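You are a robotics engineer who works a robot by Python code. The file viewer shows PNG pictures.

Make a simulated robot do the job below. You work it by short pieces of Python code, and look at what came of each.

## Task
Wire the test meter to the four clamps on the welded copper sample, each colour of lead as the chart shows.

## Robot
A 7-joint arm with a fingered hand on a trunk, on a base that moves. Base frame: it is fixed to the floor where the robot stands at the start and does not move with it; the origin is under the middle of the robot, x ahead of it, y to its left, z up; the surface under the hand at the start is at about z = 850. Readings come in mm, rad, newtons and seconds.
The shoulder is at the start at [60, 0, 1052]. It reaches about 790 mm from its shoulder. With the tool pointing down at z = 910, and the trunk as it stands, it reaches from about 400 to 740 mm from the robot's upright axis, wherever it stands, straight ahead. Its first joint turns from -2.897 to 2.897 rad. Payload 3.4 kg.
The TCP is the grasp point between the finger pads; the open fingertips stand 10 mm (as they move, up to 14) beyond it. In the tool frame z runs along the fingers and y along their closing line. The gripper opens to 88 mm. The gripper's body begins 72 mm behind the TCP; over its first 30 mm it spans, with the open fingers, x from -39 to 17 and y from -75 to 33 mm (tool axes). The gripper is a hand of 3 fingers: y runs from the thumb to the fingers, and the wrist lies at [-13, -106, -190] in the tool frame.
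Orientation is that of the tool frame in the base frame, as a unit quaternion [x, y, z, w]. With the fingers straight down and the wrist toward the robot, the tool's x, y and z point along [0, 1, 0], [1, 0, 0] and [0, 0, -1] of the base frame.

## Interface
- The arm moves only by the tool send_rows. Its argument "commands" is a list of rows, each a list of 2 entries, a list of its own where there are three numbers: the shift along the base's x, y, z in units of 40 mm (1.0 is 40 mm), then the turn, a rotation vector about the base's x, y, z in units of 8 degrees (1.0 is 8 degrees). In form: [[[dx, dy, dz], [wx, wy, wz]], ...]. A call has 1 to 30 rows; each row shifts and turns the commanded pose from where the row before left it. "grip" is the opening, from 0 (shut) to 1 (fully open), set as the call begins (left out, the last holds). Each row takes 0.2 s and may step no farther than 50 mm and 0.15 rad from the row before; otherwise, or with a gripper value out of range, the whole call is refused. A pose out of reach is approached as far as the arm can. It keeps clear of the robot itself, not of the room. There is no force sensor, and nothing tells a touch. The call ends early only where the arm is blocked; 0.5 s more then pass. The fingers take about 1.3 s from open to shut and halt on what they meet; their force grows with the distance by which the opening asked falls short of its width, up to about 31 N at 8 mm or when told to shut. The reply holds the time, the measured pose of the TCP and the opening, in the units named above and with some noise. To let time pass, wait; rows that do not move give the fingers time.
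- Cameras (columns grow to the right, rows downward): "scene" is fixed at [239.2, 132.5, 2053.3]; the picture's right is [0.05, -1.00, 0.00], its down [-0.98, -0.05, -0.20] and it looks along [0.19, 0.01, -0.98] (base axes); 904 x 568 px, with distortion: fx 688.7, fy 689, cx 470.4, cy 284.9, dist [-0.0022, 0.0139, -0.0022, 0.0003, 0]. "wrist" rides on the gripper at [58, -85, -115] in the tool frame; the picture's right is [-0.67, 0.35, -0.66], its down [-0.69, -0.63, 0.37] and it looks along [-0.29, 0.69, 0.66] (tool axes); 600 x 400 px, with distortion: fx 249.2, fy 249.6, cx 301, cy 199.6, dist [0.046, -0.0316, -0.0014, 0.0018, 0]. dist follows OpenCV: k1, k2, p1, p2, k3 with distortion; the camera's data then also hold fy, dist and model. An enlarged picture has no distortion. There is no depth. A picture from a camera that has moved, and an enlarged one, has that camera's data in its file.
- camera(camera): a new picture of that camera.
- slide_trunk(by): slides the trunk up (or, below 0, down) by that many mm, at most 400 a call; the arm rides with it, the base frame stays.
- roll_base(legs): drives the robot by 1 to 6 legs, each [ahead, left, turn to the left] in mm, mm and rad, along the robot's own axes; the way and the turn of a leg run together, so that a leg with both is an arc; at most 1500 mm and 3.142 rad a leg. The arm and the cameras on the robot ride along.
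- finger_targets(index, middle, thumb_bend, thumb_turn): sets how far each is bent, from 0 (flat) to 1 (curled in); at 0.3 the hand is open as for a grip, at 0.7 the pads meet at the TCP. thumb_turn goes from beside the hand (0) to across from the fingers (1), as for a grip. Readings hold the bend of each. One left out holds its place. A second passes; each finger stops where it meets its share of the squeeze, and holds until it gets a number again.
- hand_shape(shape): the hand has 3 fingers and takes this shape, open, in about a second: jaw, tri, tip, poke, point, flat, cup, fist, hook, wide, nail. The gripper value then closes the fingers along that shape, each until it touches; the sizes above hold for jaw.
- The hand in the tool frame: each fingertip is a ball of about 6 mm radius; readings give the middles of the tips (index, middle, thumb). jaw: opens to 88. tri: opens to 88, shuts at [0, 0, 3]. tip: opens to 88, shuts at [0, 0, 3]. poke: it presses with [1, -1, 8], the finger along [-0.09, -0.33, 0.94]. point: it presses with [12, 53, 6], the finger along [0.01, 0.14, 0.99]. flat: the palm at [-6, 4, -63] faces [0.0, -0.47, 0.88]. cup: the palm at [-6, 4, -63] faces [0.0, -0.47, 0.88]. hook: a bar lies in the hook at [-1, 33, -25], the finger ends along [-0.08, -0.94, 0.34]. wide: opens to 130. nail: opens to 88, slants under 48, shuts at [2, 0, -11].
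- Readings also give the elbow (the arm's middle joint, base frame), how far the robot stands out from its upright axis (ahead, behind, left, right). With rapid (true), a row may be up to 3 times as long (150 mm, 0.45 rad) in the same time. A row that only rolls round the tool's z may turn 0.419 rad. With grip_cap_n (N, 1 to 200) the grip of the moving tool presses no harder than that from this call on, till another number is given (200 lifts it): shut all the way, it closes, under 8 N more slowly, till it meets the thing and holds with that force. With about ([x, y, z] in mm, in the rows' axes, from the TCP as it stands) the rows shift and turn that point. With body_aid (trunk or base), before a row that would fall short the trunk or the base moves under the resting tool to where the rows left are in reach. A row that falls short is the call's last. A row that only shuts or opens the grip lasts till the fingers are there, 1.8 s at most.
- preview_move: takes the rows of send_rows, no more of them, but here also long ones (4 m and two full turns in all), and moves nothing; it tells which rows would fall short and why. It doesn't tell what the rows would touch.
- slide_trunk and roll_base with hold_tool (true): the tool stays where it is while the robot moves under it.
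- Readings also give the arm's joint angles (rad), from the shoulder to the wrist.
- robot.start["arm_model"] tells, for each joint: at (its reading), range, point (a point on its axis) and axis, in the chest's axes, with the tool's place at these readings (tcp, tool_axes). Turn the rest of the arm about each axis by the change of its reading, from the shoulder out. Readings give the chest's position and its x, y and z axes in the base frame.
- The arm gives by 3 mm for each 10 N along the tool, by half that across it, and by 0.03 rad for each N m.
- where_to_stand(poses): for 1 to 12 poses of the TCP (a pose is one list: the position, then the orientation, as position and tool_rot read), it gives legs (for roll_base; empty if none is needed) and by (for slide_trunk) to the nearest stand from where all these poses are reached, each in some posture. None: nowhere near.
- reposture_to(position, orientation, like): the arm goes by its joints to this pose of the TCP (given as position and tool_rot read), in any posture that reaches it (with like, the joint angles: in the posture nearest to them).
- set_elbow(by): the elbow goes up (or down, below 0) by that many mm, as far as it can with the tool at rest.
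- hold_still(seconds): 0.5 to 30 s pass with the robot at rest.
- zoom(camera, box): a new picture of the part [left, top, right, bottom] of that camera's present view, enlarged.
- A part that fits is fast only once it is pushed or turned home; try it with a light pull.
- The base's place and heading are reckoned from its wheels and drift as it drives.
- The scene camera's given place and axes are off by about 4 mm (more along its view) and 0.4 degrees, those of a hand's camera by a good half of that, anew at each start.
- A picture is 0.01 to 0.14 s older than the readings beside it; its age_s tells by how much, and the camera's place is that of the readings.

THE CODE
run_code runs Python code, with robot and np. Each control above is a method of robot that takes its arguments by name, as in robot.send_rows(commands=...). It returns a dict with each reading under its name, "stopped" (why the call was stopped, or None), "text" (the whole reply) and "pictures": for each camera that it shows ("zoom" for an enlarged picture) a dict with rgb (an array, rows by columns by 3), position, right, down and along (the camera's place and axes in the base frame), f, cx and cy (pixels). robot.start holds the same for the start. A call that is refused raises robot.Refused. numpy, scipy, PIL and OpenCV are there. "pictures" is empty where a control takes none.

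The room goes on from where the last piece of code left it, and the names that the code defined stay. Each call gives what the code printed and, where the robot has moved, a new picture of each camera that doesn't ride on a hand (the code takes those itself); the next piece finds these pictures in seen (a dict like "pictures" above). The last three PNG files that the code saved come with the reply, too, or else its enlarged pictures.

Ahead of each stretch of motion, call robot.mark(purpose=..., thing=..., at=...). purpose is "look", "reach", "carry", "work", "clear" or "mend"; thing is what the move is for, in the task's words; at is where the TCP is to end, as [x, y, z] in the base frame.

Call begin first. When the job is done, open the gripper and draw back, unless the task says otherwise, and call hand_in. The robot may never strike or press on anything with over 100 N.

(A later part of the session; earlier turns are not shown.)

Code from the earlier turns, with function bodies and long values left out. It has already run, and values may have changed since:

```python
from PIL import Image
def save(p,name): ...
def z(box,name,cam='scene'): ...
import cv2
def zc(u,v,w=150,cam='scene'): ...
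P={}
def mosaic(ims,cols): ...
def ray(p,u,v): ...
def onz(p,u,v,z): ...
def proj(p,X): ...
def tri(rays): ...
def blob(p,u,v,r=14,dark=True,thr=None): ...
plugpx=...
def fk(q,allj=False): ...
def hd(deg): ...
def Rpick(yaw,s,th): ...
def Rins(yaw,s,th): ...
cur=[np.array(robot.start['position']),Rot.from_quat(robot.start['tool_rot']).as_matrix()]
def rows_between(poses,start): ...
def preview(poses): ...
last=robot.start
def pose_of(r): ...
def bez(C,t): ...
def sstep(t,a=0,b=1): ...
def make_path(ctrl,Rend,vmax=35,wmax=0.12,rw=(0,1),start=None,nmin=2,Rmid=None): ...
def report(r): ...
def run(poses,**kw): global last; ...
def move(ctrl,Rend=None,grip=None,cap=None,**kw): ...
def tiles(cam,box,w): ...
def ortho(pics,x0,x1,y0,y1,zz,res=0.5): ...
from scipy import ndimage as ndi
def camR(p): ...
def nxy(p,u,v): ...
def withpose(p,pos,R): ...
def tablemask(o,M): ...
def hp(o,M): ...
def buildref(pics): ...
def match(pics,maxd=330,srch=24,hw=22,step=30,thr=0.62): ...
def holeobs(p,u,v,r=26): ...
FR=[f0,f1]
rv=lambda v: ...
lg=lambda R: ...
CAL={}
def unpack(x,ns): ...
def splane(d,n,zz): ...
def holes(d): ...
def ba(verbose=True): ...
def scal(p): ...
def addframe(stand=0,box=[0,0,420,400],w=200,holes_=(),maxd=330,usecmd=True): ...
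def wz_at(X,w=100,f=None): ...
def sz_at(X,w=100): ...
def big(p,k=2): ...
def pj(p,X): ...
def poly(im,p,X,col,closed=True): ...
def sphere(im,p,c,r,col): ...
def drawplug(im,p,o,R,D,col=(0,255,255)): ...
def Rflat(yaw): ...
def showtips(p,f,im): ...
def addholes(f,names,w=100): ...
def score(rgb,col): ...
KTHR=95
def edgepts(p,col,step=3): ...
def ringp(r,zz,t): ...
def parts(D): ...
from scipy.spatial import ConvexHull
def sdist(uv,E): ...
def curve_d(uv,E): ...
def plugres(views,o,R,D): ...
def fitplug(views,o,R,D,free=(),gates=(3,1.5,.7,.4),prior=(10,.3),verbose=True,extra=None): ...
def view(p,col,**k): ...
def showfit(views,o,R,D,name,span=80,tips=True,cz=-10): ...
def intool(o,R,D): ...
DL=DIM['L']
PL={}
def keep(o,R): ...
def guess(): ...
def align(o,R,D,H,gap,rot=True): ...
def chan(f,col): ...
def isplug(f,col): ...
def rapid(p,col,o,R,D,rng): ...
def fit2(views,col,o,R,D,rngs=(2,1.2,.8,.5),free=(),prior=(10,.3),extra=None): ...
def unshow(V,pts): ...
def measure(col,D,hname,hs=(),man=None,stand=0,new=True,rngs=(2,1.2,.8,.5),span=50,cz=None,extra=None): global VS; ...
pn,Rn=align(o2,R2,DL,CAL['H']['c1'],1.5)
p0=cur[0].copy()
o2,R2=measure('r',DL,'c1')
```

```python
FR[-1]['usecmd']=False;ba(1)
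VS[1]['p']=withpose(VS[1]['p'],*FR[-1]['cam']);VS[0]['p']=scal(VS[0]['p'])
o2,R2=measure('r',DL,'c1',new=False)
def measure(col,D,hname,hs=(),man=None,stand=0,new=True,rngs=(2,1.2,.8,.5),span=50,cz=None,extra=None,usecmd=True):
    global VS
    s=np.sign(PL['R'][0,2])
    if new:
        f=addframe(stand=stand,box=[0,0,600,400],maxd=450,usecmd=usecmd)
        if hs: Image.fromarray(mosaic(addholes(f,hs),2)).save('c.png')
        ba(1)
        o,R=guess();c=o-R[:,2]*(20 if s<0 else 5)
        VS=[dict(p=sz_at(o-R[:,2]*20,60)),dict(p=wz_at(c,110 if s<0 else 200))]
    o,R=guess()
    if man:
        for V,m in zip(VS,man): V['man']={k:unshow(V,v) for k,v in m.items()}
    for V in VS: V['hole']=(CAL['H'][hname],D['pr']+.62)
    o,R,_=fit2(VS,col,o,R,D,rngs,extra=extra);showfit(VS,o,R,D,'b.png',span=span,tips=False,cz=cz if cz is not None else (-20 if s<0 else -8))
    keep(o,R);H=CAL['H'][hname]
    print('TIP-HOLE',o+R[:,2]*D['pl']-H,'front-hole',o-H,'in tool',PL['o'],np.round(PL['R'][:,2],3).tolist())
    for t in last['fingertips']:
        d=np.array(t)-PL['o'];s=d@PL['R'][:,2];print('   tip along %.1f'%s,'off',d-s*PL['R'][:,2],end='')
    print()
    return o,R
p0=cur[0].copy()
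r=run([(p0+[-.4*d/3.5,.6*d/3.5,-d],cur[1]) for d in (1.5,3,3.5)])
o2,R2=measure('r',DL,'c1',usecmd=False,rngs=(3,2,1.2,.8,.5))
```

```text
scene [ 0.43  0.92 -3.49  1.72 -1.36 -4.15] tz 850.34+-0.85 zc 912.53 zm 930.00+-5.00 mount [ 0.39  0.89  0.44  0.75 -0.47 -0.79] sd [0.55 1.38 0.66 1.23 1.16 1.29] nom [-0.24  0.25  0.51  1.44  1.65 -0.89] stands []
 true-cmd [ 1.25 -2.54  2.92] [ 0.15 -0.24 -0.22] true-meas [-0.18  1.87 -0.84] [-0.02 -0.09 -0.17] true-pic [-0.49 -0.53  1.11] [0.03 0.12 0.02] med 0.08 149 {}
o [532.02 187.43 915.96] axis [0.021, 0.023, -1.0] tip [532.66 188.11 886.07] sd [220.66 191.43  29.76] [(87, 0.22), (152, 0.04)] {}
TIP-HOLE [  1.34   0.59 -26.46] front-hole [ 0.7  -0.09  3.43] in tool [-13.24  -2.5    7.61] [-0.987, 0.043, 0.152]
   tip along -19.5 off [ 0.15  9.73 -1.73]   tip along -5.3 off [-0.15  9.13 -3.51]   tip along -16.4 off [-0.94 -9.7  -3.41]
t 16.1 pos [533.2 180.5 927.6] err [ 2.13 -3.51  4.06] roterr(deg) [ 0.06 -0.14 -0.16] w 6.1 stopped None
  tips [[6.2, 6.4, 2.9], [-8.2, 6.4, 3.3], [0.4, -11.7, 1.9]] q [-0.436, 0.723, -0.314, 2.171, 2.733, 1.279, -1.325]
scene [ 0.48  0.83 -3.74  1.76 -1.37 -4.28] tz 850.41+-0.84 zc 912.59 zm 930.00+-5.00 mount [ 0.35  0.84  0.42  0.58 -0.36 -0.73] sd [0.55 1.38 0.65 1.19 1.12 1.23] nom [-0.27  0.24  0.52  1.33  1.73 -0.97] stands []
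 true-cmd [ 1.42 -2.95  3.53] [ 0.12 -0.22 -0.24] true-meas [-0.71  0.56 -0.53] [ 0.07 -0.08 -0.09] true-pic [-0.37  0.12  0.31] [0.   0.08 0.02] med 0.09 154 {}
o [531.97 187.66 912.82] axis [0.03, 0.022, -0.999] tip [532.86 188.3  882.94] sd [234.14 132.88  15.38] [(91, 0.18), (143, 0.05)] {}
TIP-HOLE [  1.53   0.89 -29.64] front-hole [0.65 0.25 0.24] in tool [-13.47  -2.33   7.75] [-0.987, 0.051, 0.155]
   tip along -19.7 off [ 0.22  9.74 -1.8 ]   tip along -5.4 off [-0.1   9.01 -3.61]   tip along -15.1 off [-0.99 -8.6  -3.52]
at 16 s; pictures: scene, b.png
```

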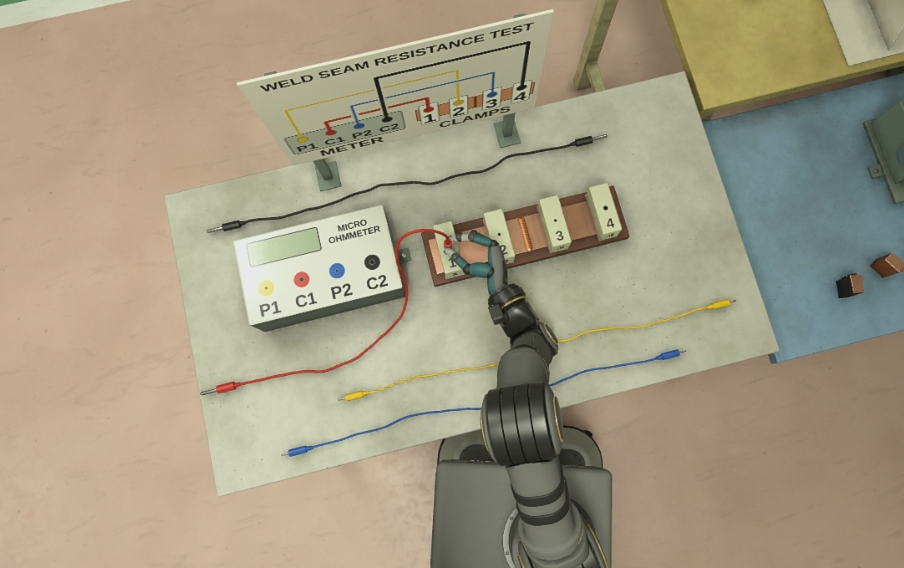

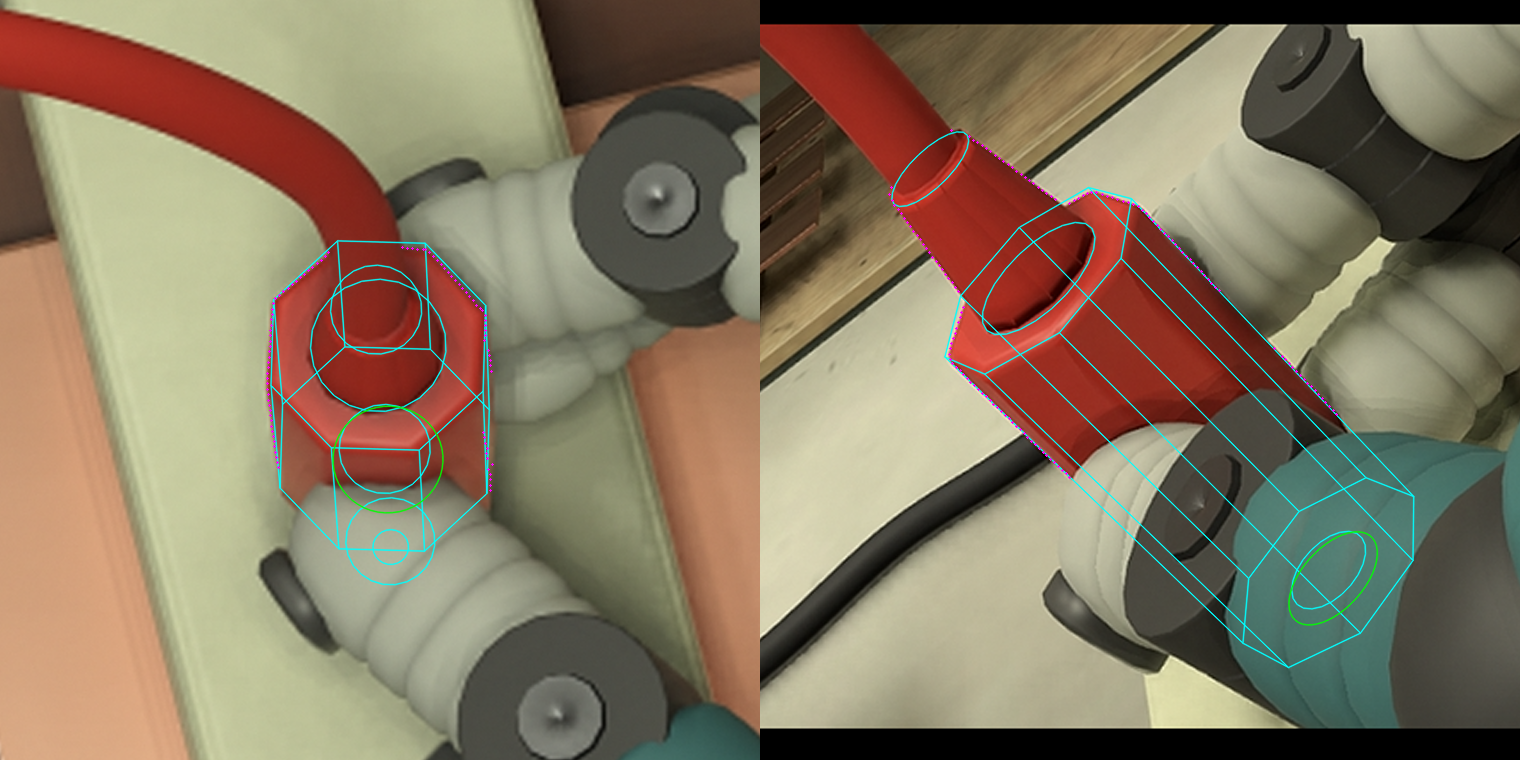

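```python
p0=cur[0].copy()
r=run([(p0+[0,0,-1.5],cur[1])]*2)
o2,R2=measure('r',DL,'c1',usecmd=False)
r=run([(p0+[0.5,-1,d],cur[1]) for d in (2,5.5,7.5)])
o2,R2=measure('r',DL,'c1',usecmd=False,rngs=(3,2,1.2,.8,.5))
```

```text
t 16.5 pos [532.7 181.3 927.2] err [ 1.63 -2.71  5.16] roterr(deg) [ 0.06 -0.14 -0.16] w 6.1 stopped None
  tips [[6.2, 6.4, 2.9], [-8.2, 6.4, 3.3], [1.8, -12.1, 2.2]] q [-0.435, 0.73, -0.312, 2.169, 2.737, 1.283, -1.326]
scene [ 0.57  0.75 -3.93  1.85 -1.37 -4.45] tz 850.50+-0.84 zc 912.66 zm 930.00+-5.00 mount [ 0.35  0.83  0.38  0.43 -0.28 -0.61] sd [0.54 1.38 0.65 1.16 1.08 1.18] nom [-0.34  0.24  0.53  1.17  1.69 -0.97] stands []
 true-cmd [ 1.03 -2.94  4.28] [ 0.14 -0.21 -0.2 ] true-meas [-0.59 -0.23 -0.88] [ 0.08 -0.08 -0.05] true-pic [-0.45  0.1   1.08] [0.01 0.09 0.05] med 0.09 152 {}
o [531.13 187.36 912.15] axis [0.009, 0.006, -1.0] tip [531.4  187.53 882.25] sd [358.69 204.69  16.29] [(93, 0.08), (145, 0.05)] {}
TIP-HOLE [  0.06   0.17 -30.41] front-hole [-0.22 -0.01 -0.51] in tool [-13.45  -2.66   7.3 ] [-0.99, 0.037, 0.133]
   tip along -19.7 off [ 0.13  9.79 -1.78]   tip along -5.4 off [-0.09  9.26 -3.28]   tip along -16.1 off [-0.73 -8.84 -2.95]
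t 17.6 pos [532.6 180.3 927.7] err [ 1.03 -2.71 -3.34] roterr(deg) [-0.33  0.29 -0.05] w 6.3 stopped None
  tips [[6.1, 5.9, 2.9], [-9.2, 7.2, 2.7], [-1.5, -12.6, 1.9]] q [-0.438, 0.703, -0.318, 2.18, 2.723, 1.258, -1.319]
scene [ 0.66  0.85 -3.84  1.86 -1.25 -4.81] tz 850.38+-0.83 zc 912.55 zm 930.00+-5.00 mount [ 0.42  0.71  0.47  0.21 -0.22 -0.21] sd [0.54 1.38 0.65 1.13 1.04 1.13] nom [-0.37  0.28  0.56  0.93  1.72 -0.8 ] stands []
 true-cmd [ 0.71 -1.73 -2.63] [-0.22  0.39 -0.12] true-meas [-0.32  0.98  0.71] [ 0.11  0.1  -0.07] true-pic [-1.41  0.53  1.51] [0.02 0.03 0.09] med 0.07 166 {}
o [531.1  187.54 911.8 ] axis [0.013, -0.003, -1.0] tip [531.49 187.46 881.9 ] sd [452.34  49.6    1.45] [(84, 0.08), (142, 0.06)] {}
TIP-HOLE [  0.13   0.06 -30.66] front-hole [-0.26  0.14 -0.76] in tool [-15.84  -2.62   7.66] [-0.989, 0.051, 0.136]
   tip along -21.9 off [ 0.26  9.65 -1.78]   tip along -6.7 off [-0.03 10.17 -4.04]   tip along -15.5 off [-0.98 -9.18 -3.65]
at 18 s; pictures: scene, b.png
```

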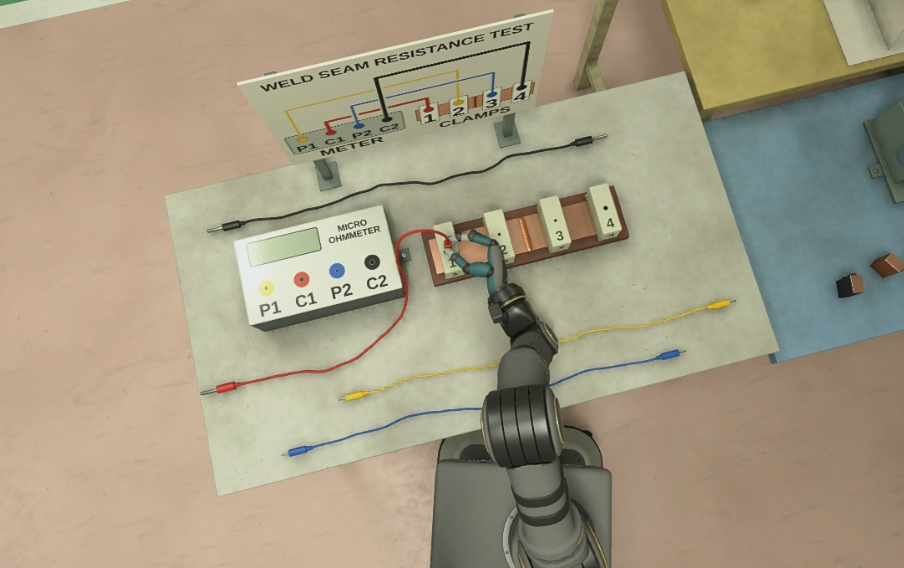

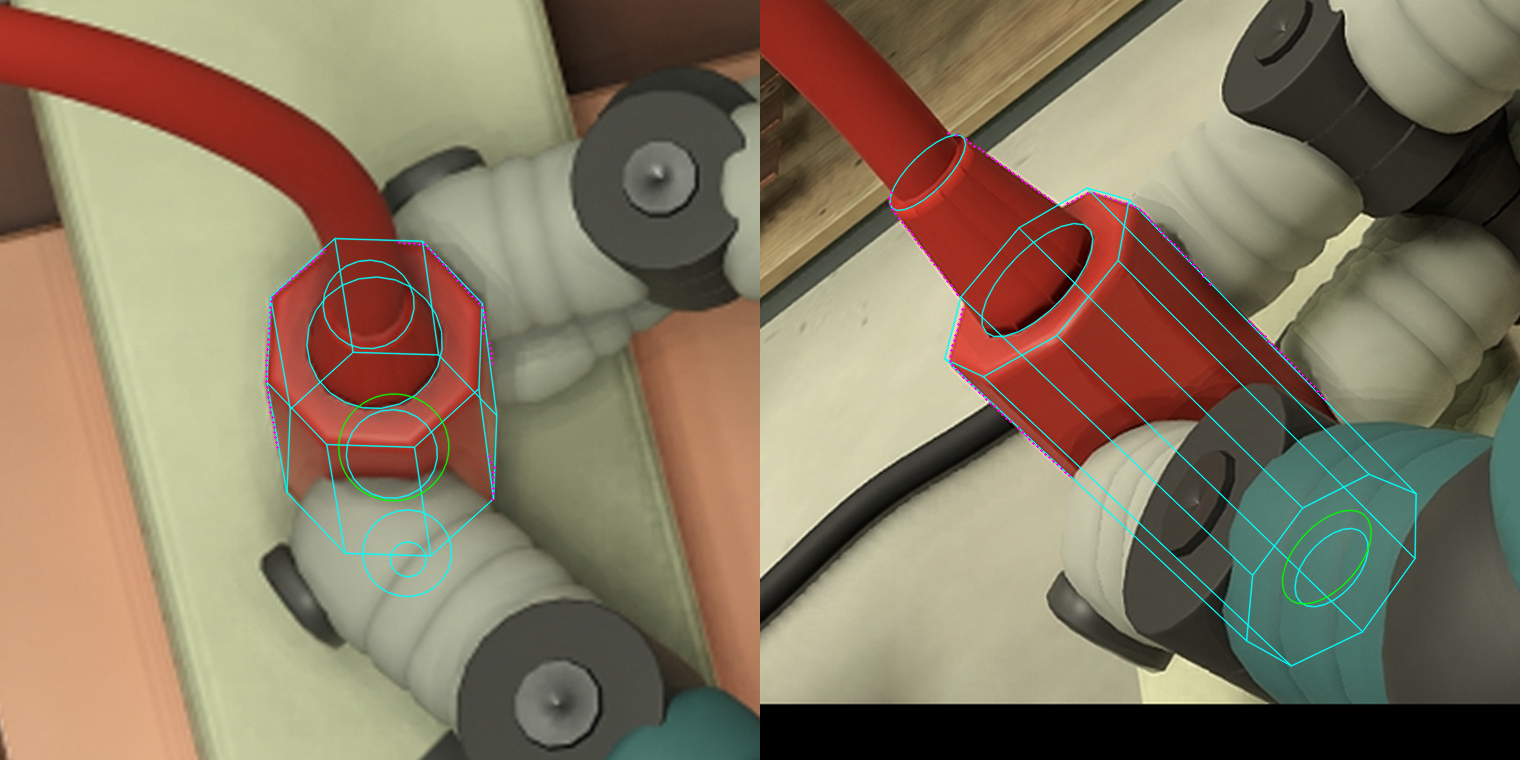

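```python
def fitplug(views,o,R,D,free=(),gates=(3,1.5,.7,.4),prior=(10,.3),verbose=True,extra=None):
    D=dict(D);o=np.array(o,float);o0,R0_=o.copy(),R.copy();c=-25
    for V in views: V.setdefault('E0',V['E'])
    for g in gates:
        for V in views:
            V['E']=V['E0']
            if len(V['E']): e=plugres([dict(p=V['p'],E=V['E'])],o,R,D)[0][0];V['E']=V['E0'][abs(e)<g]
        def un(x,o=o,R=R,D=D):
            R2=rv(x[3:6]/25)@R;o2=o+c*R[:,2]+x[:3]-c*R2[:,2];D2=dict(D)
            for i,k in enumerate(free): D2[k]=D[k]+x[6+i]
            return o2,R2,D2
        def res(x,W=None):
            o2,R2,D2=un(x);r=[];rob=[]
            for e,w in plugres(views,o2,R2,D2):
                r.append(e/.1*abs(w)*.5);rob.append(np.full(len(e),w>0))
            n=sum(map(len,r))
            r+=[(o2-o0)/prior[0],lg(R2@R0_.T)/prior[1],x[6:]/1.]
            if extra: r.append(extra(o2,R2))
            r=np.concatenate(r);rob=np.r_[np.concatenate(rob),np.zeros(len(r)-n,bool)]
            return r,rob
        x=np.zeros(6+len(free))
        for it in range(7):
            r,rob=res(x);w=np.where(rob,1/np.sqrt(1+(r/(g/2.5*5))**2),1)
            J=np.array([(res(x+.02*e)[0]-res(x-.02*e)[0])/.04 for e in np.eye(len(x))]).T*w[:,None]
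            dx=np.linalg.lstsq(J,-r*w,rcond=None)[0];dx*=min(1,2/(abs(dx).max()+1e-9));x=x+dx*(1 if it<4 else .5)
            if abs(dx).max()<.005: break
        tipf=lambda x:(lambda q:q[0]+q[1][:,2]*q[2]['pl'])(un(x))
        Jt=np.array([(tipf(x+1e-3*e)-tipf(x))/1e-3 for e in np.eye(len(x))]);sd=np.sqrt(np.diag(Jt.T@np.linalg.inv(J.T@J)@Jt))
        o,R,D=un(x)
    if verbose:
        print('o',o,'axis',np.round(R[:,2],3).tolist(),'tip',o+R[:,2]*D['pl'],'sd',sd,[(len(e),round(float(np.sqrt((e**2).mean())),2)) for e,w in plugres(views,o,R,D)],{k:round(float(D[k]),2) for k in free})
    return o,R,D
def lying(views,col,o,yaw,D,h,free=(),rolls=(0,22.5),hs=.3):
    best=None
    for rl in rolls:
        ex=lambda o,R:np.array([(o[2]-CAL['tz']-h)/hs,R[2,2]/.01])
        oo,RR,DD=fit2(views,col,np.r_[o[:2],CAL['tz']+h],Rflat(yaw)@rv([0,0,np.radians(rl)]),D,rngs=(3,2,1,.5),free=free,extra=ex)
        e=np.concatenate([e for e,w in plugres(views,oo,RR,DD)]);sc=np.minimum(e**2,.09).mean()-len(e)*1e-4
        if best is None or sc<best[0]: best=(sc,oo,RR,DD)
    return best[1:]
DS=dict(af=12.,bl=30.,boot=10.,br0=4.35,br1=2.6,pl=13.,pr=1.6,bv=.5,bf=.3)
for k,tp in (('yL',(324,321)),('bL',(318,316)),('yR',(599,253))):
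    Q=[onz(scal(P[k]),u,v,CAL['tz']+7) for u,v in plugpx[k]];d=Q[0]-Q[3];yaw=np.degrees(np.arctan2(d[1],d[0]))
    vs=[dict(p=scal(P[k]),man=dict(tip=[tp]))]
    o,R,D=lying(vs,k[0],Q[1],yaw,DS,7.2,free=('af','bl','br0','br1','pl'))
showfit(vs,o,R,D,'a.png',tips=False,span=64,cz=-13)
save(sz_at(o),'b.png')
```

```text
o [270.85 350.71 857.58] axis [-0.289, 0.957, 0.002] tip [266.88 363.82 857.61] sd [0.05 0.09 0.33] [(143, 0.03), (2, 0.05)] {'af': 11.23, 'bl': 29.66, 'br0': 4.38, 'br1': 2.87, 'pl': 13.7}
o [270.85 350.71 857.58] axis [-0.289, 0.957, 0.001] tip [266.89 363.82 857.6 ] sd [0.05 0.09 0.33] [(150, 0.03), (2, 0.05)] {'af': 11.22, 'bl': 29.66, 'br0': 4.39, 'br1': 3.24, 'pl': 13.7}
o [174.24 438.3  857.58] axis [-0.296, 0.955, 0.002] tip [170.21 451.31 857.61] sd [0.04 0.11 0.32] [(275, 0.03), (2, 0.04)] {'af': 11.21, 'bl': 29.74, 'br0': 4.33, 'br1': 2.88, 'pl': 13.62}
o [174.24 438.29 857.58] axis [-0.296, 0.955, 0.002] tip [170.21 451.31 857.6 ] sd [0.04 0.11 0.32] [(277, 0.03), (2, 0.04)] {'af': 11.22, 'bl': 29.73, 'br0': 4.34, 'br1': 2.87, 'pl': 13.63}
o [ 468.66 -307.26  857.58] axis [0.286, -0.958, 0.001] tip [ 472.6  -320.46  857.59] sd [0.09 0.14 0.33] [(84, 0.03), (2, 0.02)] {'af': 11.05, 'bl': 31.71, 'br0': 4.35, 'br1': 3.29, 'pl': 13.78}
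o [ 468.64 -307.24  857.58] axis [0.286, -0.958, 0.001] tip [ 472.6  -320.47  857.59] sd [0.09 0.14 0.33] [(86, 0.03), (2, 0.02)] {'af': 11.09, 'bl': 32.05, 'br0': 4.35, 'br1': 3.42, 'pl': 13.81}
at 18 s; pictures: a.png, b.png
```

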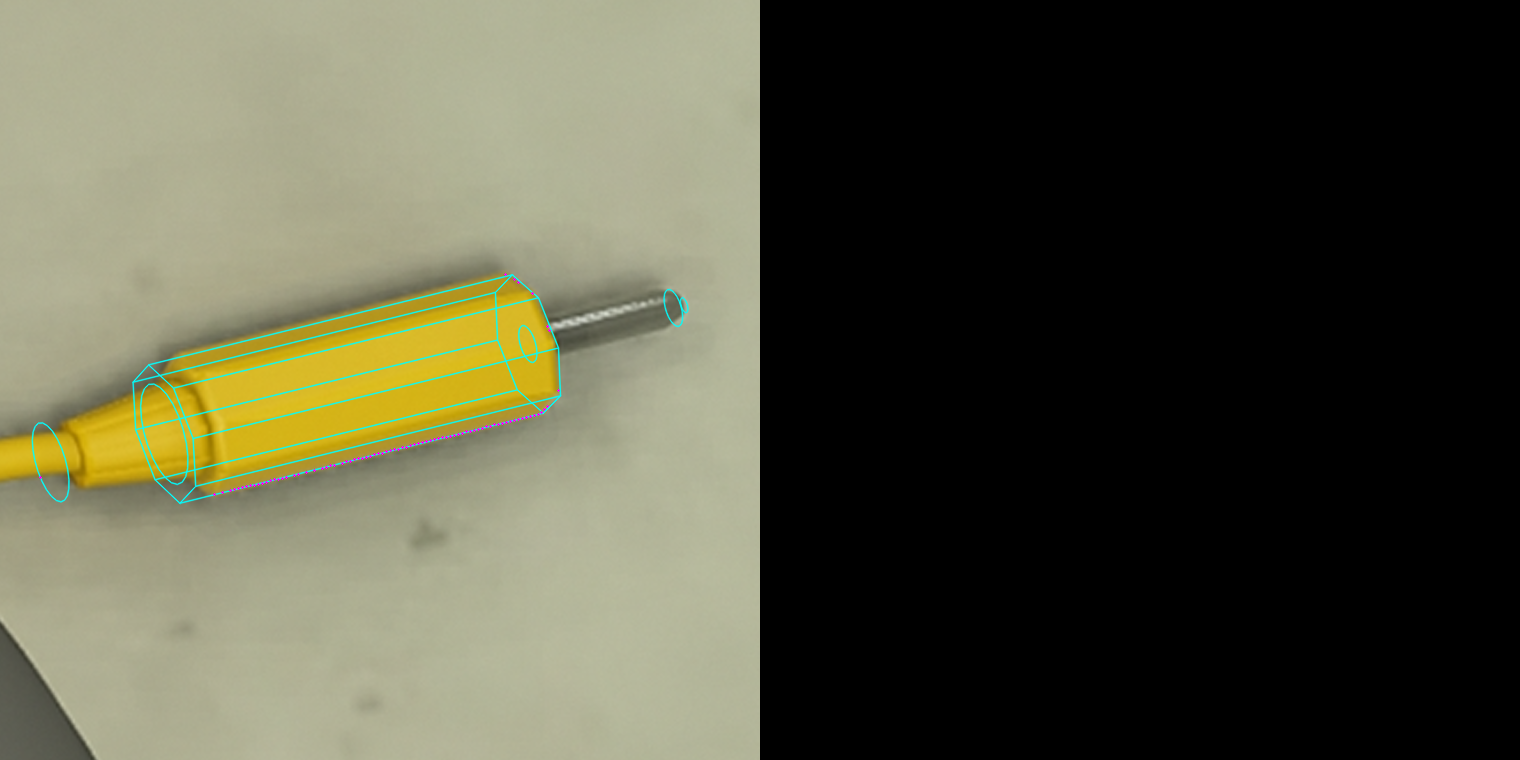

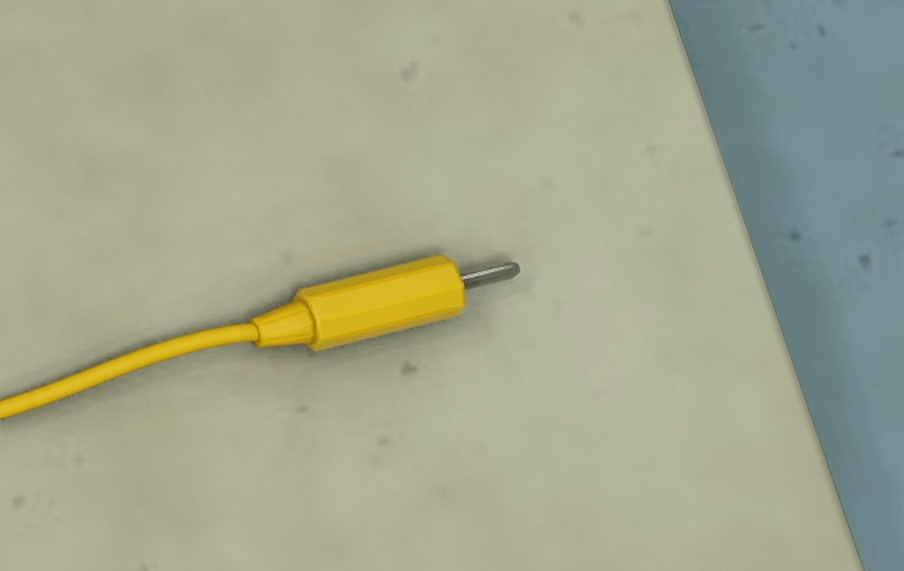

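```python
DS=dict(af=11.3,bl=29.9,boot=10.,br0=4.35,br1=2.88,pl=13.7,pr=1.6,bv=.5,bf=.3)
def locate(col,guess_front,yaw,D,show='a.png',extra_views=()):
    h=8.0 if D is DL else 6.9
    vs=[dict(p=sz_at(np.r_[guess_front[:2],857]-10*hd(yaw),100))]+list(extra_views)
    o,R,_=lying(vs,col,np.array(guess_front,float),yaw,D,h,hs=.3 if not extra_views else 2)
    if show: showfit(vs,o,R,D,show,tips=False,span=80,cz=-8)
    return o,R,np.degrees(np.arctan2(R[1,2],R[0,2]))
def grasp_pose(o,yaw,s,th,back=17.5,zz=859.8,yo=-1.5,stand=0):
    Rg=Rpick(yaw,s,th);c=o-back*hd(yaw)-Rg@np.array([0,yo,3.]);c[2]=zz
    sp_,sR_=CAL['stand'][stand]
    return sR_.T@(c-sp_),sR_.T@Rg
o,R,yaw=locate('y',[468.6,-307.5],-73.4,DS)
pg,Rg=grasp_pose(o,yaw,-1,5);pg+=[-.3,.6,0];print(pg,yaw)
zt=cur[1][:,2].copy();zt[2]=0
p1=cur[0]+[0,0,-2]
p2=p1-30*zt+[0,0,25]
path1=[(p1,cur[1])]*3
path2=make_path([p1-25*zt+[0,0,10],p1-60*zt+[0,0,90],pg+[0,40,170],pg+[0,0,90],pg+[0,0,25]],Rg,rw=(0.12,0.9),start=(p1,cur[1]),vmax=40,wmax=0.14)
path2[-1]=(pg+[0,0,18],Rg);path2[-2]=(pg+[0,0,33],Rg)
path2+=[(pg+[0,0,7],Rg),(pg+[0,0,2],Rg),(pg,Rg)]
for p,R_ in path2: print(p,end=' ')
preview(path1+path2)
```

```text
o [ 468.86 -307.21  857.28] axis [0.287, -0.958, 0.0] tip [ 472.8  -320.33  857.28] sd [0.11 0.14 0.33] [(77, 0.02)] {}
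o [ 468.86 -307.21  857.28] axis [0.287, -0.958, 0.0] tip [ 472.79 -320.33  857.28] sd [0.1  0.14 0.32] [(85, 0.02)] {}
[ 464.89 -289.17  859.8 ] -73.30804827222826
[528.16 172.6  936.07] [523.03 151.19 949.74] [517.5  122.02 962.83] [512.38  91.31 972.71] [507.49  59.65 980.19] [502.77  27.39 985.7 ] [498.2   -5.24 989.46] [493.75 -38.08 991.56] [489.44 -71.01 992.04] [ 485.26 -103.89  990.83] [ 481.22 -136.56  987.77] [ 477.36 -168.82  982.58] [ 473.72 -200.33  974.77] [ 470.39 -230.51  963.52] [ 467.53 -258.05  947.3 ] [ 465.53 -279.74  923.44] [ 464.89 -289.17  892.8 ] [ 464.89 -289.17  877.8 ] [ 464.89 -289.17  866.8 ] [ 464.89 -289.17  861.8 ] [ 464.89 -289.17  859.8 ] every row is in reach
fingertips at the last pose, as now bent (base frame): [[470.0, -284.0, 856.0], [475.0, -298.0, 858.0], [453.0, -296.0, 858.0]]
at 18 s; pictures: scene, a.png
```

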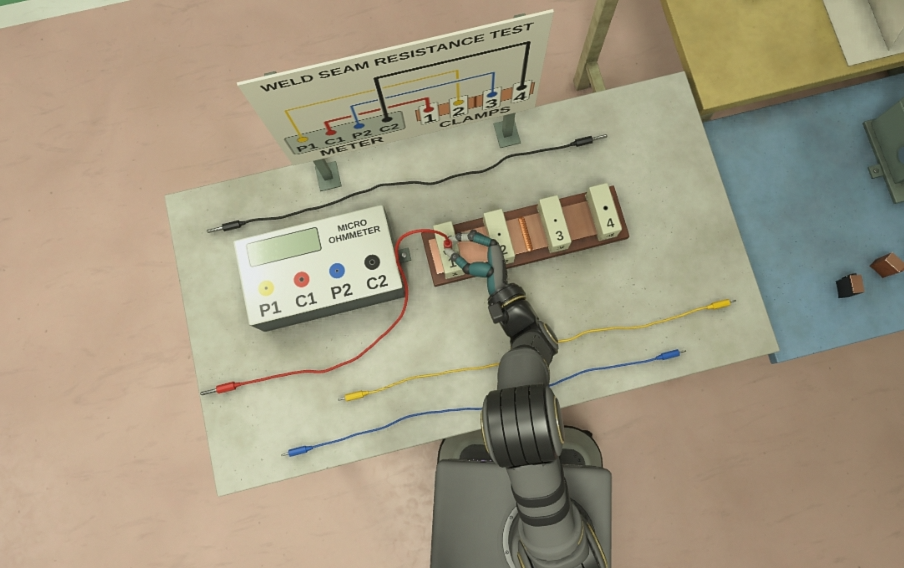

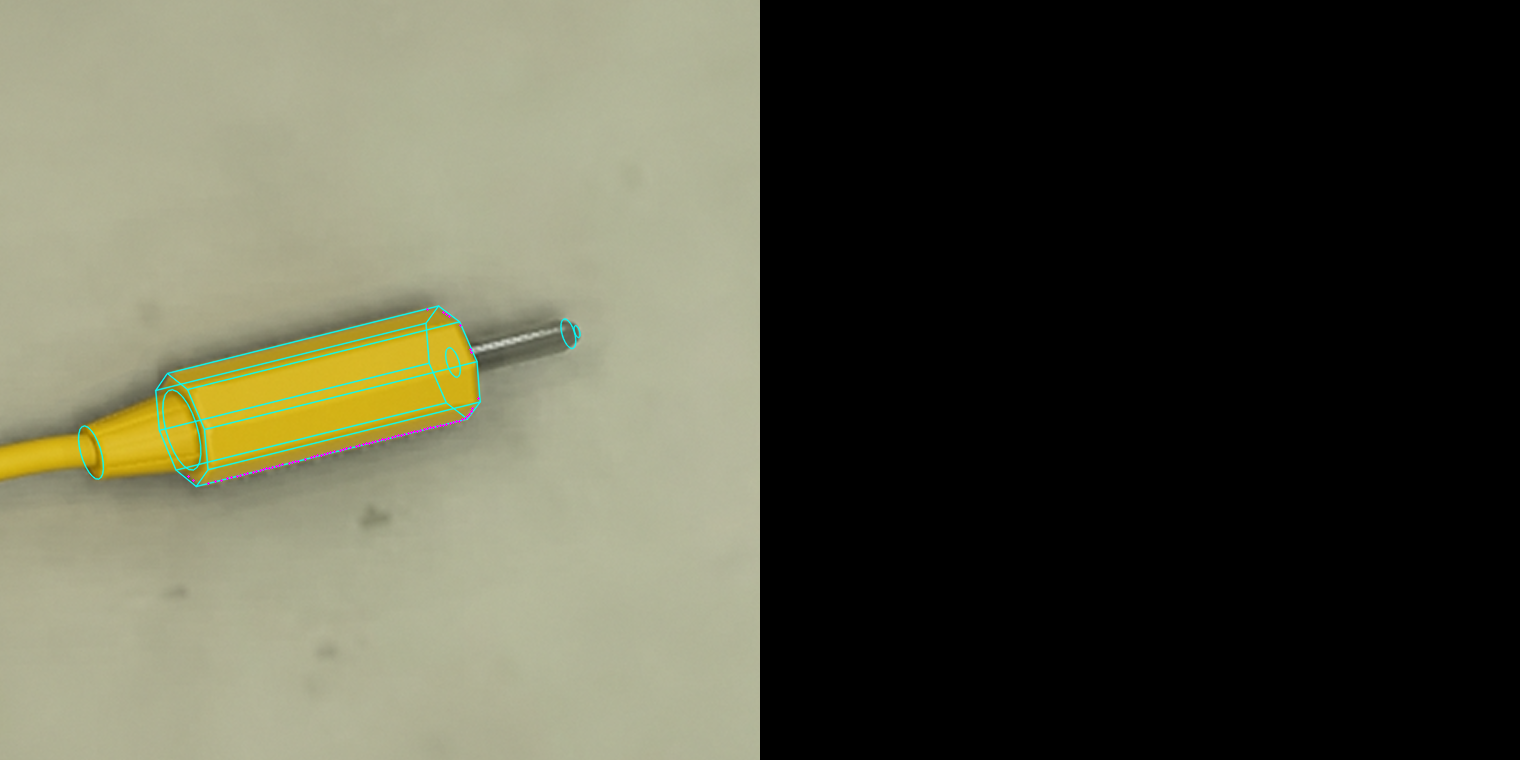

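```python
def isplug(f,col):
    r,g,b=f[...,0]+3,f[...,1]+3,f[...,2]+3
    if col=='r': return (r>1.55*g)&(g<1.45*b)
    if col=='y': return (r>2.2*b)&(g>1.85*b)&(r>g*1.0)
    if col=='b': return (b>1.35*r)&(b>1.12*g)
    if col=='k': return np.maximum(np.maximum(r,g),b)<KTHR
def descend(pg,Rg): return [(pg+[0,0,d],Rg) for d in (16,7,2,0)]
def release(grip=0.34,dz=-2):
    p1=cur[0]+[0,0,dz];return run([(p1,cur[1])]*3,grip=grip)
robot.mark(purpose='clear',thing='red plug in clamp 1',at=list(map(float,cur[0]-30*zt+[0,0,35])))
r=release()
p1=cur[0].copy()
path=make_path([p1-25*zt+[0,0,50],p1-60*zt+[0,0,90],pg+[0,40,170],pg+[0,0,90],pg+[0,0,25]],Rg,rw=(0.12,0.9),vmax=40,wmax=0.14)[:-1]+descend(pg,Rg)
robot.mark(purpose='reach',thing='yellow lead, right plug',at=list(map(float,pg)))
r=run(path)
def check_grasp(col,o,R,D,stand=0):
    f=addframe(stand=stand,usecmd=False);ba(1)
    vs=[dict(p=wz_at(o-R[:,2]*15,130))]
    sp_,sR_=CAL['stand'][stand];T=(sR_@f['T'][0]+sp_,sR_@f['T'][1])
    p=big(vs[0]['p']);im=p['rgb'].copy()
    for t in last['fingertips']:
        c=T[0]+T[1]@t;sphere(im,p,c,6,(255,255,0));d=c-o;print('tip: back %.1f side %.1f above table %.1f'%(-d@R[:,2],d@T[1][:,1],c[2]-CAL['tz']))
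    drawplug(im,p,o,R,D);Image.fromarray(im).save('a.png')
check_grasp('y',o,R,DS)
save(sz_at(CAL['H']['c1']+[0,0,15],100),'b.png')
```

```text
t 18.8 pos [533.2 182.3 929.8] err [ 1.63 -0.71  0.76] roterr(deg) [-0.19  0.08 -0.09] w 29.3 stopped None
  tips [[5.5, 21.0, 2.8], [-8.8, 19.6, 3.1], [-0.3, -22.3, 1.9]] q [-0.438, 0.709, -0.314, 2.176, 2.728, 1.265, -1.323]
t 23.5 pos [ 465.5 -292.6  860.7] err [ 0.61 -3.43  0.9 ] roterr(deg) [-0.16 -0.04 -0.25] w 31.3 stopped None
  tips [[5.5, 21.0, 2.8], [-10.2, 20.8, 3.1], [-0.3, -22.3, 1.9]] q [0.208, 0.841, -0.798, 1.651, 1.491, 1.019, -2.028]
scene [ 0.3   1.57 -0.89  1.43 -1.23 -4.92] tz 849.63+-0.77 zc 911.98 zm 930.00+-5.00 mount [ 0.24  0.8   0.67  0.21 -0.25 -0.23] sd [0.52 1.37 0.64 1.07 1.   1.09] nom [-0.35  0.26  0.65  1.17  1.85 -0.81] stands []
 true-cmd [ 0.77 -1.89  0.2 ] [-0.17 -0.1  -0.21] true-meas [ 0.16  1.54 -0.7 ] [-0.02 -0.06  0.04] true-pic [0.94 0.77 1.78] [ 0.02 -0.06  0.05] med 0.08 122 {}
tip: back 21.5 side 22.5 above table 7.1
tip: back 5.9 side 22.3 above table 8.2
tip: back 16.0 side -20.8 above table 8.5
at 23 s; pictures: scene, a.png, b.png
```

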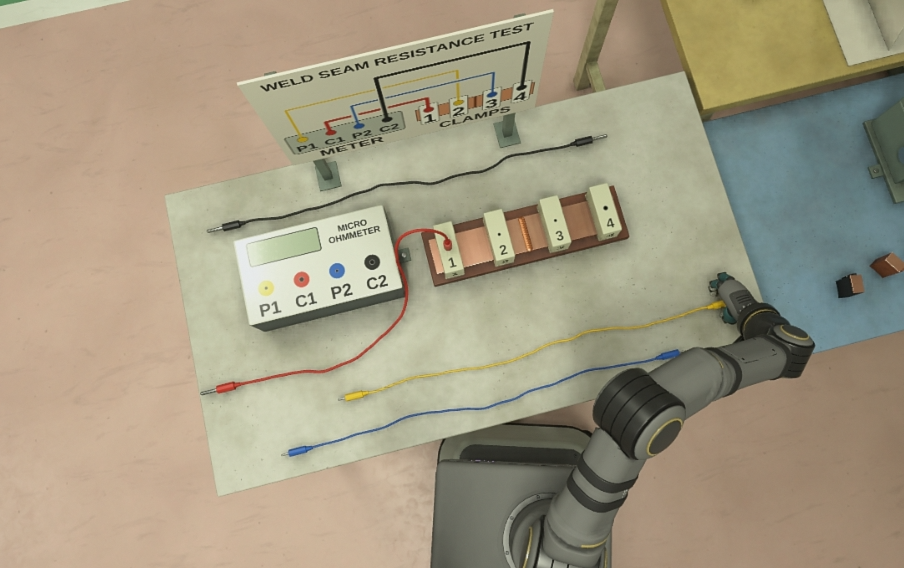

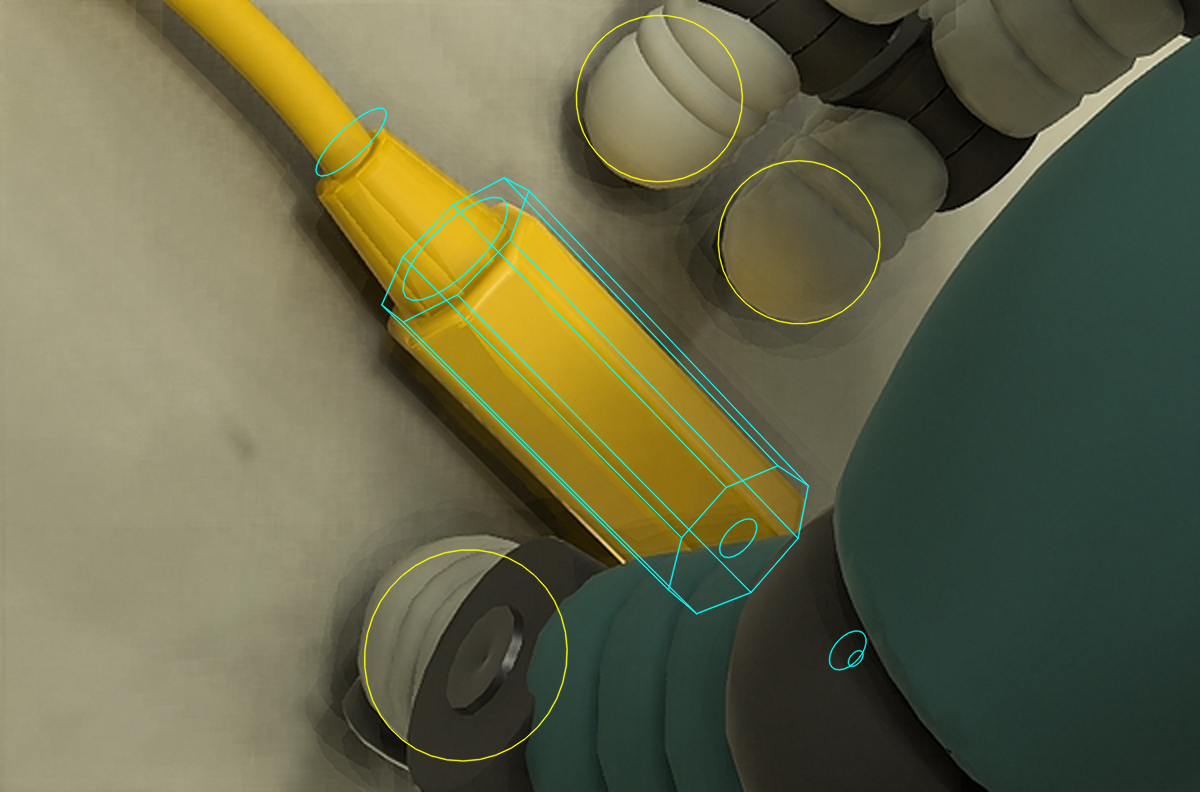

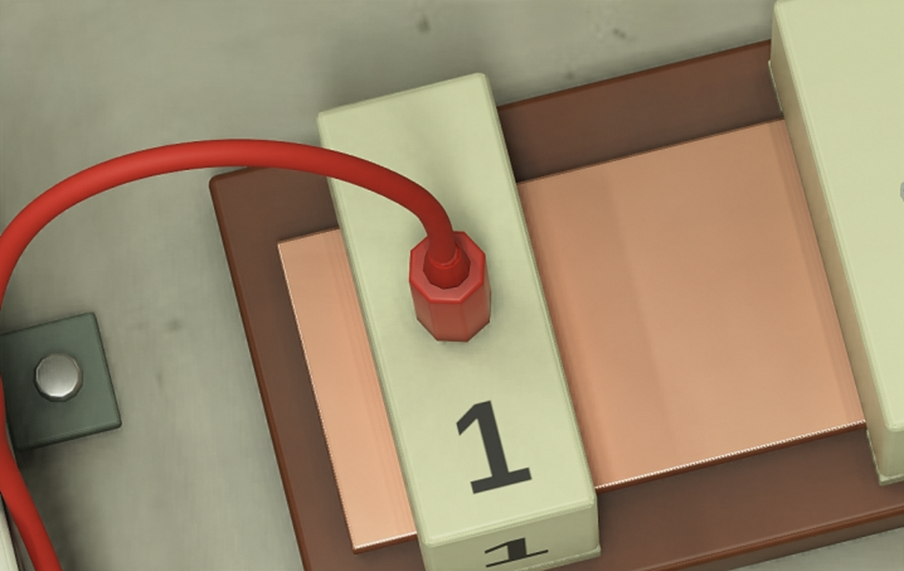

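```python
vs=[dict(p=scal(P['yR'])),dict(p=wz_at(o-R[:,2]*15,130))]
o,R,_=fit2(vs,'y',o,R,DS,rngs=(3,2,1,.5));print('axis above table',o[2]-CAL['tz']);keep(o,R);print(PL['o'])
pn=cur[0]+[0,0,-1.8]-0.8*hd(yaw)
r=run([(pn,cur[1])]*6,grip=0)
def held(col,D,stand=0):
    f=addframe(stand=stand,usecmd=False);ba(1)
    sp_,sR_=CAL['stand'][stand];T=(sR_@f['T'][0]+sp_,sR_@f['T'][1])
    o,R=guess();tips=np.array(last['fingertips']);yc=(tips[2,1]+(tips[0,1]+tips[1,1])/2)/2
    ot=PL['o'].copy();ot[1]=yc;o=T[0]+T[1]@ot
    vs=[dict(p=wz_at(o-R[:,2]*15,130))]
    ex=lambda o,R:np.array([((T[1].T@(o-15*R[:,2]-T[0]))[1]-yc)/.5,R[:,2]@T[1][:,1]/.03])
    o,R,_=fit2(vs,col,o,R,D,rngs=(3,2,1,.5),extra=ex);keep(o,R);showfit(vs,o,R,D,'a.png',span=70,cz=-12)
    print('in tool',PL['o'],np.round(PL['R'][:,2],3).tolist(),'above table',o[2]-CAL['tz'])
    for t in last['fingertips']:
        d=np.array(t)-PL['o'];s=d@PL['R'][:,2];print('   tip along %.1f'%s,'off',d-s*PL['R'][:,2],end='')
    print()
held('y',DS)
```

```text
o [ 469.21 -308.65  856.08] axis [0.286, -0.958, 0.004] tip [ 473.12 -321.78  856.14] sd [0.04 0.03 0.12] [(267, 0.03), (128, 0.04)] {}
axis above table 6.447063566910401
[-17.45  -1.59   5.52]
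t 25.2 pos [ 465.4 -290.2  861.1] err [ 0.74 -1.8   3.1 ] roterr(deg) [-0.16 -0.04 -0.25] w 7.7 stopped None
  tips [[4.4, 7.4, 3.7], [-8.2, 8.9, 3.2], [0.6, -9.7, 1.9]] q [0.208, 0.841, -0.796, 1.656, 1.496, 1.016, -2.032]
scene [ 0.31  2.23 -1.29  0.89 -1.17 -5.1 ] tz 849.86+-0.74 zc 912.17 zm 930.00+-5.00 mount [ 0.39  0.66  0.63  0.06 -0.38 -0.13] sd [0.51 1.37 0.64 1.02 0.97 1.05] nom [-0.33  0.25  0.7   1.18  1.98 -0.83] stands []
 true-cmd [ 0.83 -1.49  1.48] [-0.19 -0.18 -0.28] true-meas [ 0.09  0.3  -1.62] [-0.03 -0.15 -0.03] true-pic [ 0.45 -0.33  0.59] [-0.07 -0.04 -0.05] med 0.05 152 {}
o [ 469.44 -308.82  854.04] axis [0.248, -0.968, -0.041] tip [ 472.84 -322.08  853.49] sd [0.74 0.46 0.98] [(79, 0.07)] {}
in tool [-18.69  -1.57   7.17] [-0.991, -0.035, 0.131] above table 4.18175954690355
   tip along -23.7 off [-0.34  8.13 -0.36]   tip along -11.3 off [-0.69 10.07 -2.49]   tip along -19.5 off [-0.04 -8.82 -2.71]
at 25 s; pictures: scene, a.png
```

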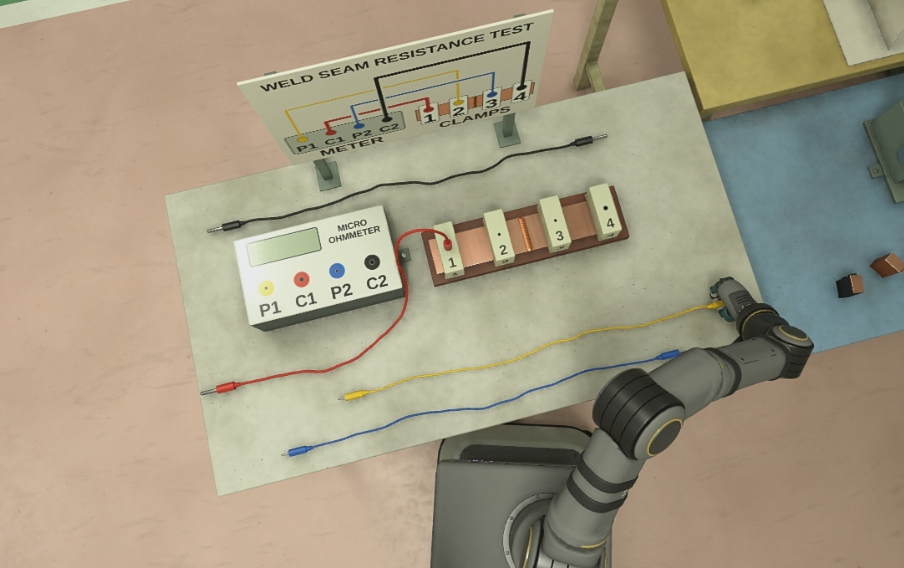

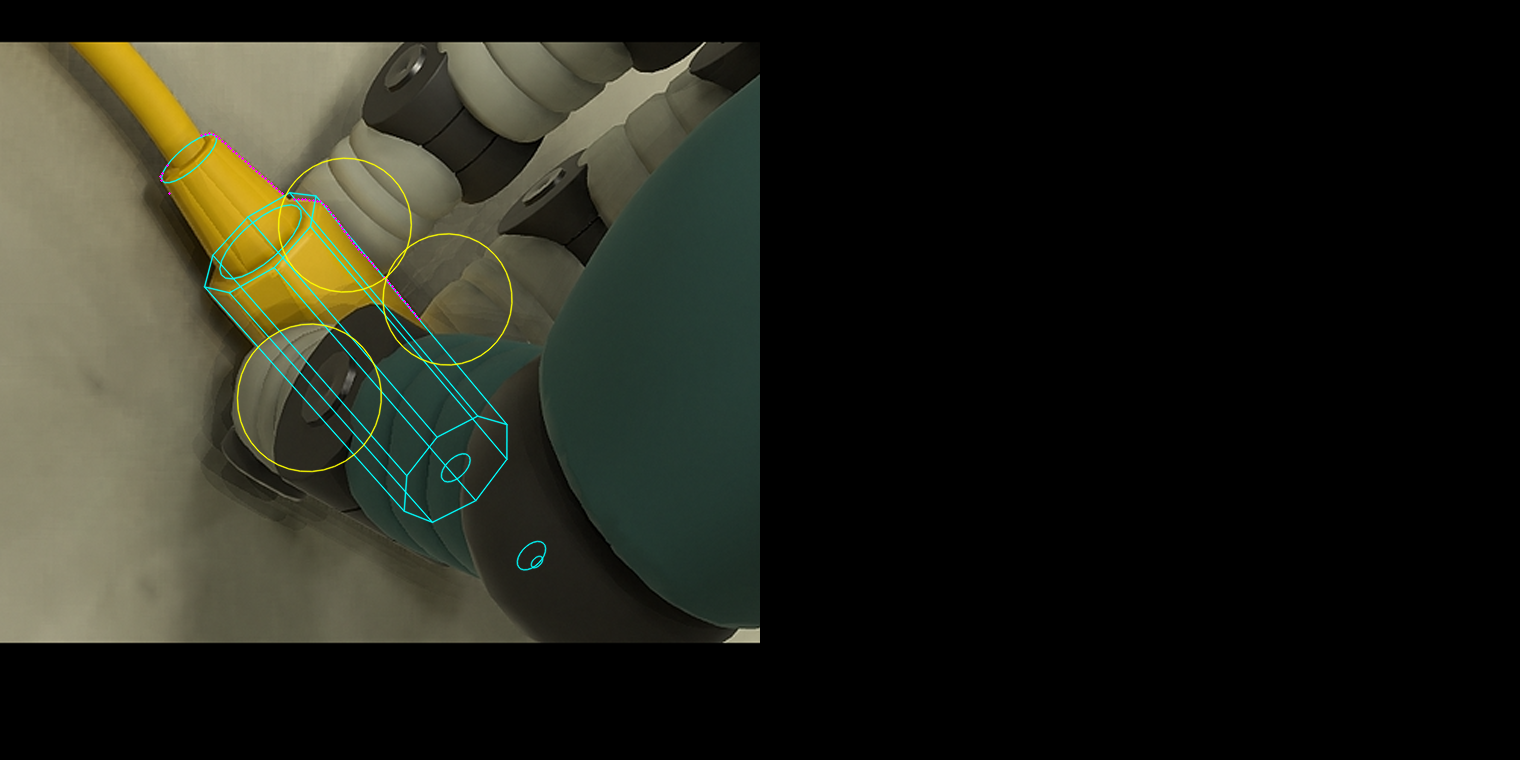

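```python
def hover_pose(hname,D,yaw,s,th,gap=10,stand=0,tip=None):
    Ri=Rins(yaw,s,th);tipT=PL['o']+PL['R'][:,2]*D['pl'] if tip is None else tip
    sp_,sR_=CAL['stand'][stand]
    return sR_.T@(CAL['H'][hname]+[0,0,gap]-Ri@tipT-sp_),sR_.T@Ri
hov,Ri=hover_pose('c2',DS,68,-1,7,gap=9);hov+=[-.8,1.4,0]
path=make_path([cur[0]+[0,0,150],[490,-60,1060],hov+[-8,-20,45],hov],Ri,rw=(0.08,0.9),vmax=34,wmax=0.13)
path=[(cur[0]+[0,0,5],cur[1])]+path
print(len(path),hov);preview(path)
robot.mark(purpose='carry',thing='yellow lead, right plug to clamp 2',at=list(map(float,hov-[0,0,23])))
r=run(path)
o2,R2=measure('y',DS,'c2',hs=('c2','c4'),rngs=(4,3,2,1.2,.8,.5))
save(robot.camera(camera='wrist')['pictures']['wrist'],'w.png')
```

```text
20 [557.27  97.78 954.29]
every row is in reach
fingertips at the last pose, as now bent (base frame): [[567.0, 97.0, 959.0], [565.0, 94.0, 942.0], [549.0, 101.0, 955.0]]
t 29.9 pos [558.7  95.7 953.5] err [ 1.43 -2.08 -0.79] roterr(deg) [-0.16  0.13 -0.02] w 0.0 stopped None
  tips [[4.8, -3.0, -0.1], [-9.9, -0.4, 2.0], [-0.4, 6.9, -2.2]] q [-0.248, 0.686, -0.391, 2.115, 2.512, 1.3, -1.227]
c2 (300, 198) (np.float64(312.6022857142857), np.float64(205.91885714285715), np.float64(33.37790589062273))
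c4 (334, 204) (np.float64(346.9236430542778), np.float64(210.98712051517938), np.float64(52.612002150215154))
scene [-0.97 -0.14 -1.14  2.98 -2.59 -5.03] tz 849.61+-0.72 zc 912.04 zm 930.00+-5.00 mount [ 0.3   1.15  0.93 -0.18 -0.19 -0.04] sd [0.51 1.36 0.62 0.99 0.93 1.01] nom [-0.4   0.28  0.68  1.2   1.83 -0.85] stands []
 true-cmd [ 1.05 -1.35 -0.81] [-0.13  0.09 -0.  ] true-meas [-0.38  0.73 -0.02] [ 0.03 -0.04  0.01] true-pic [0.34 0.68 1.35] [-0.01  0.08 -0.12] med 0.09 323 {'c2': array([0.06, 0.05]), 'c4': array([-0.38,  0.02])}
o [559.5   95.62 931.56] axis [0.012, -0.172, -0.985] tip [559.67  93.26 918.07] sd [0.99 0.66 0.52] [(13, 0.14), (14, 0.07)] {}
TIP-HOLE [ 1.11 -8.5   6.04] front-hole [ 0.95 -6.14 19.53] in tool [-21.78   1.41   2.43] [-0.997, 0.076, -0.031]
   tip along -26.7 off [-0.08 -2.37 -3.37]   tip along -12.0 off [-0.04 -0.9  -0.81]   tip along -20.7 off [ 0.71  7.07 -5.28]
at 30 s; pictures: scene, c.png, b.png, w.png
```

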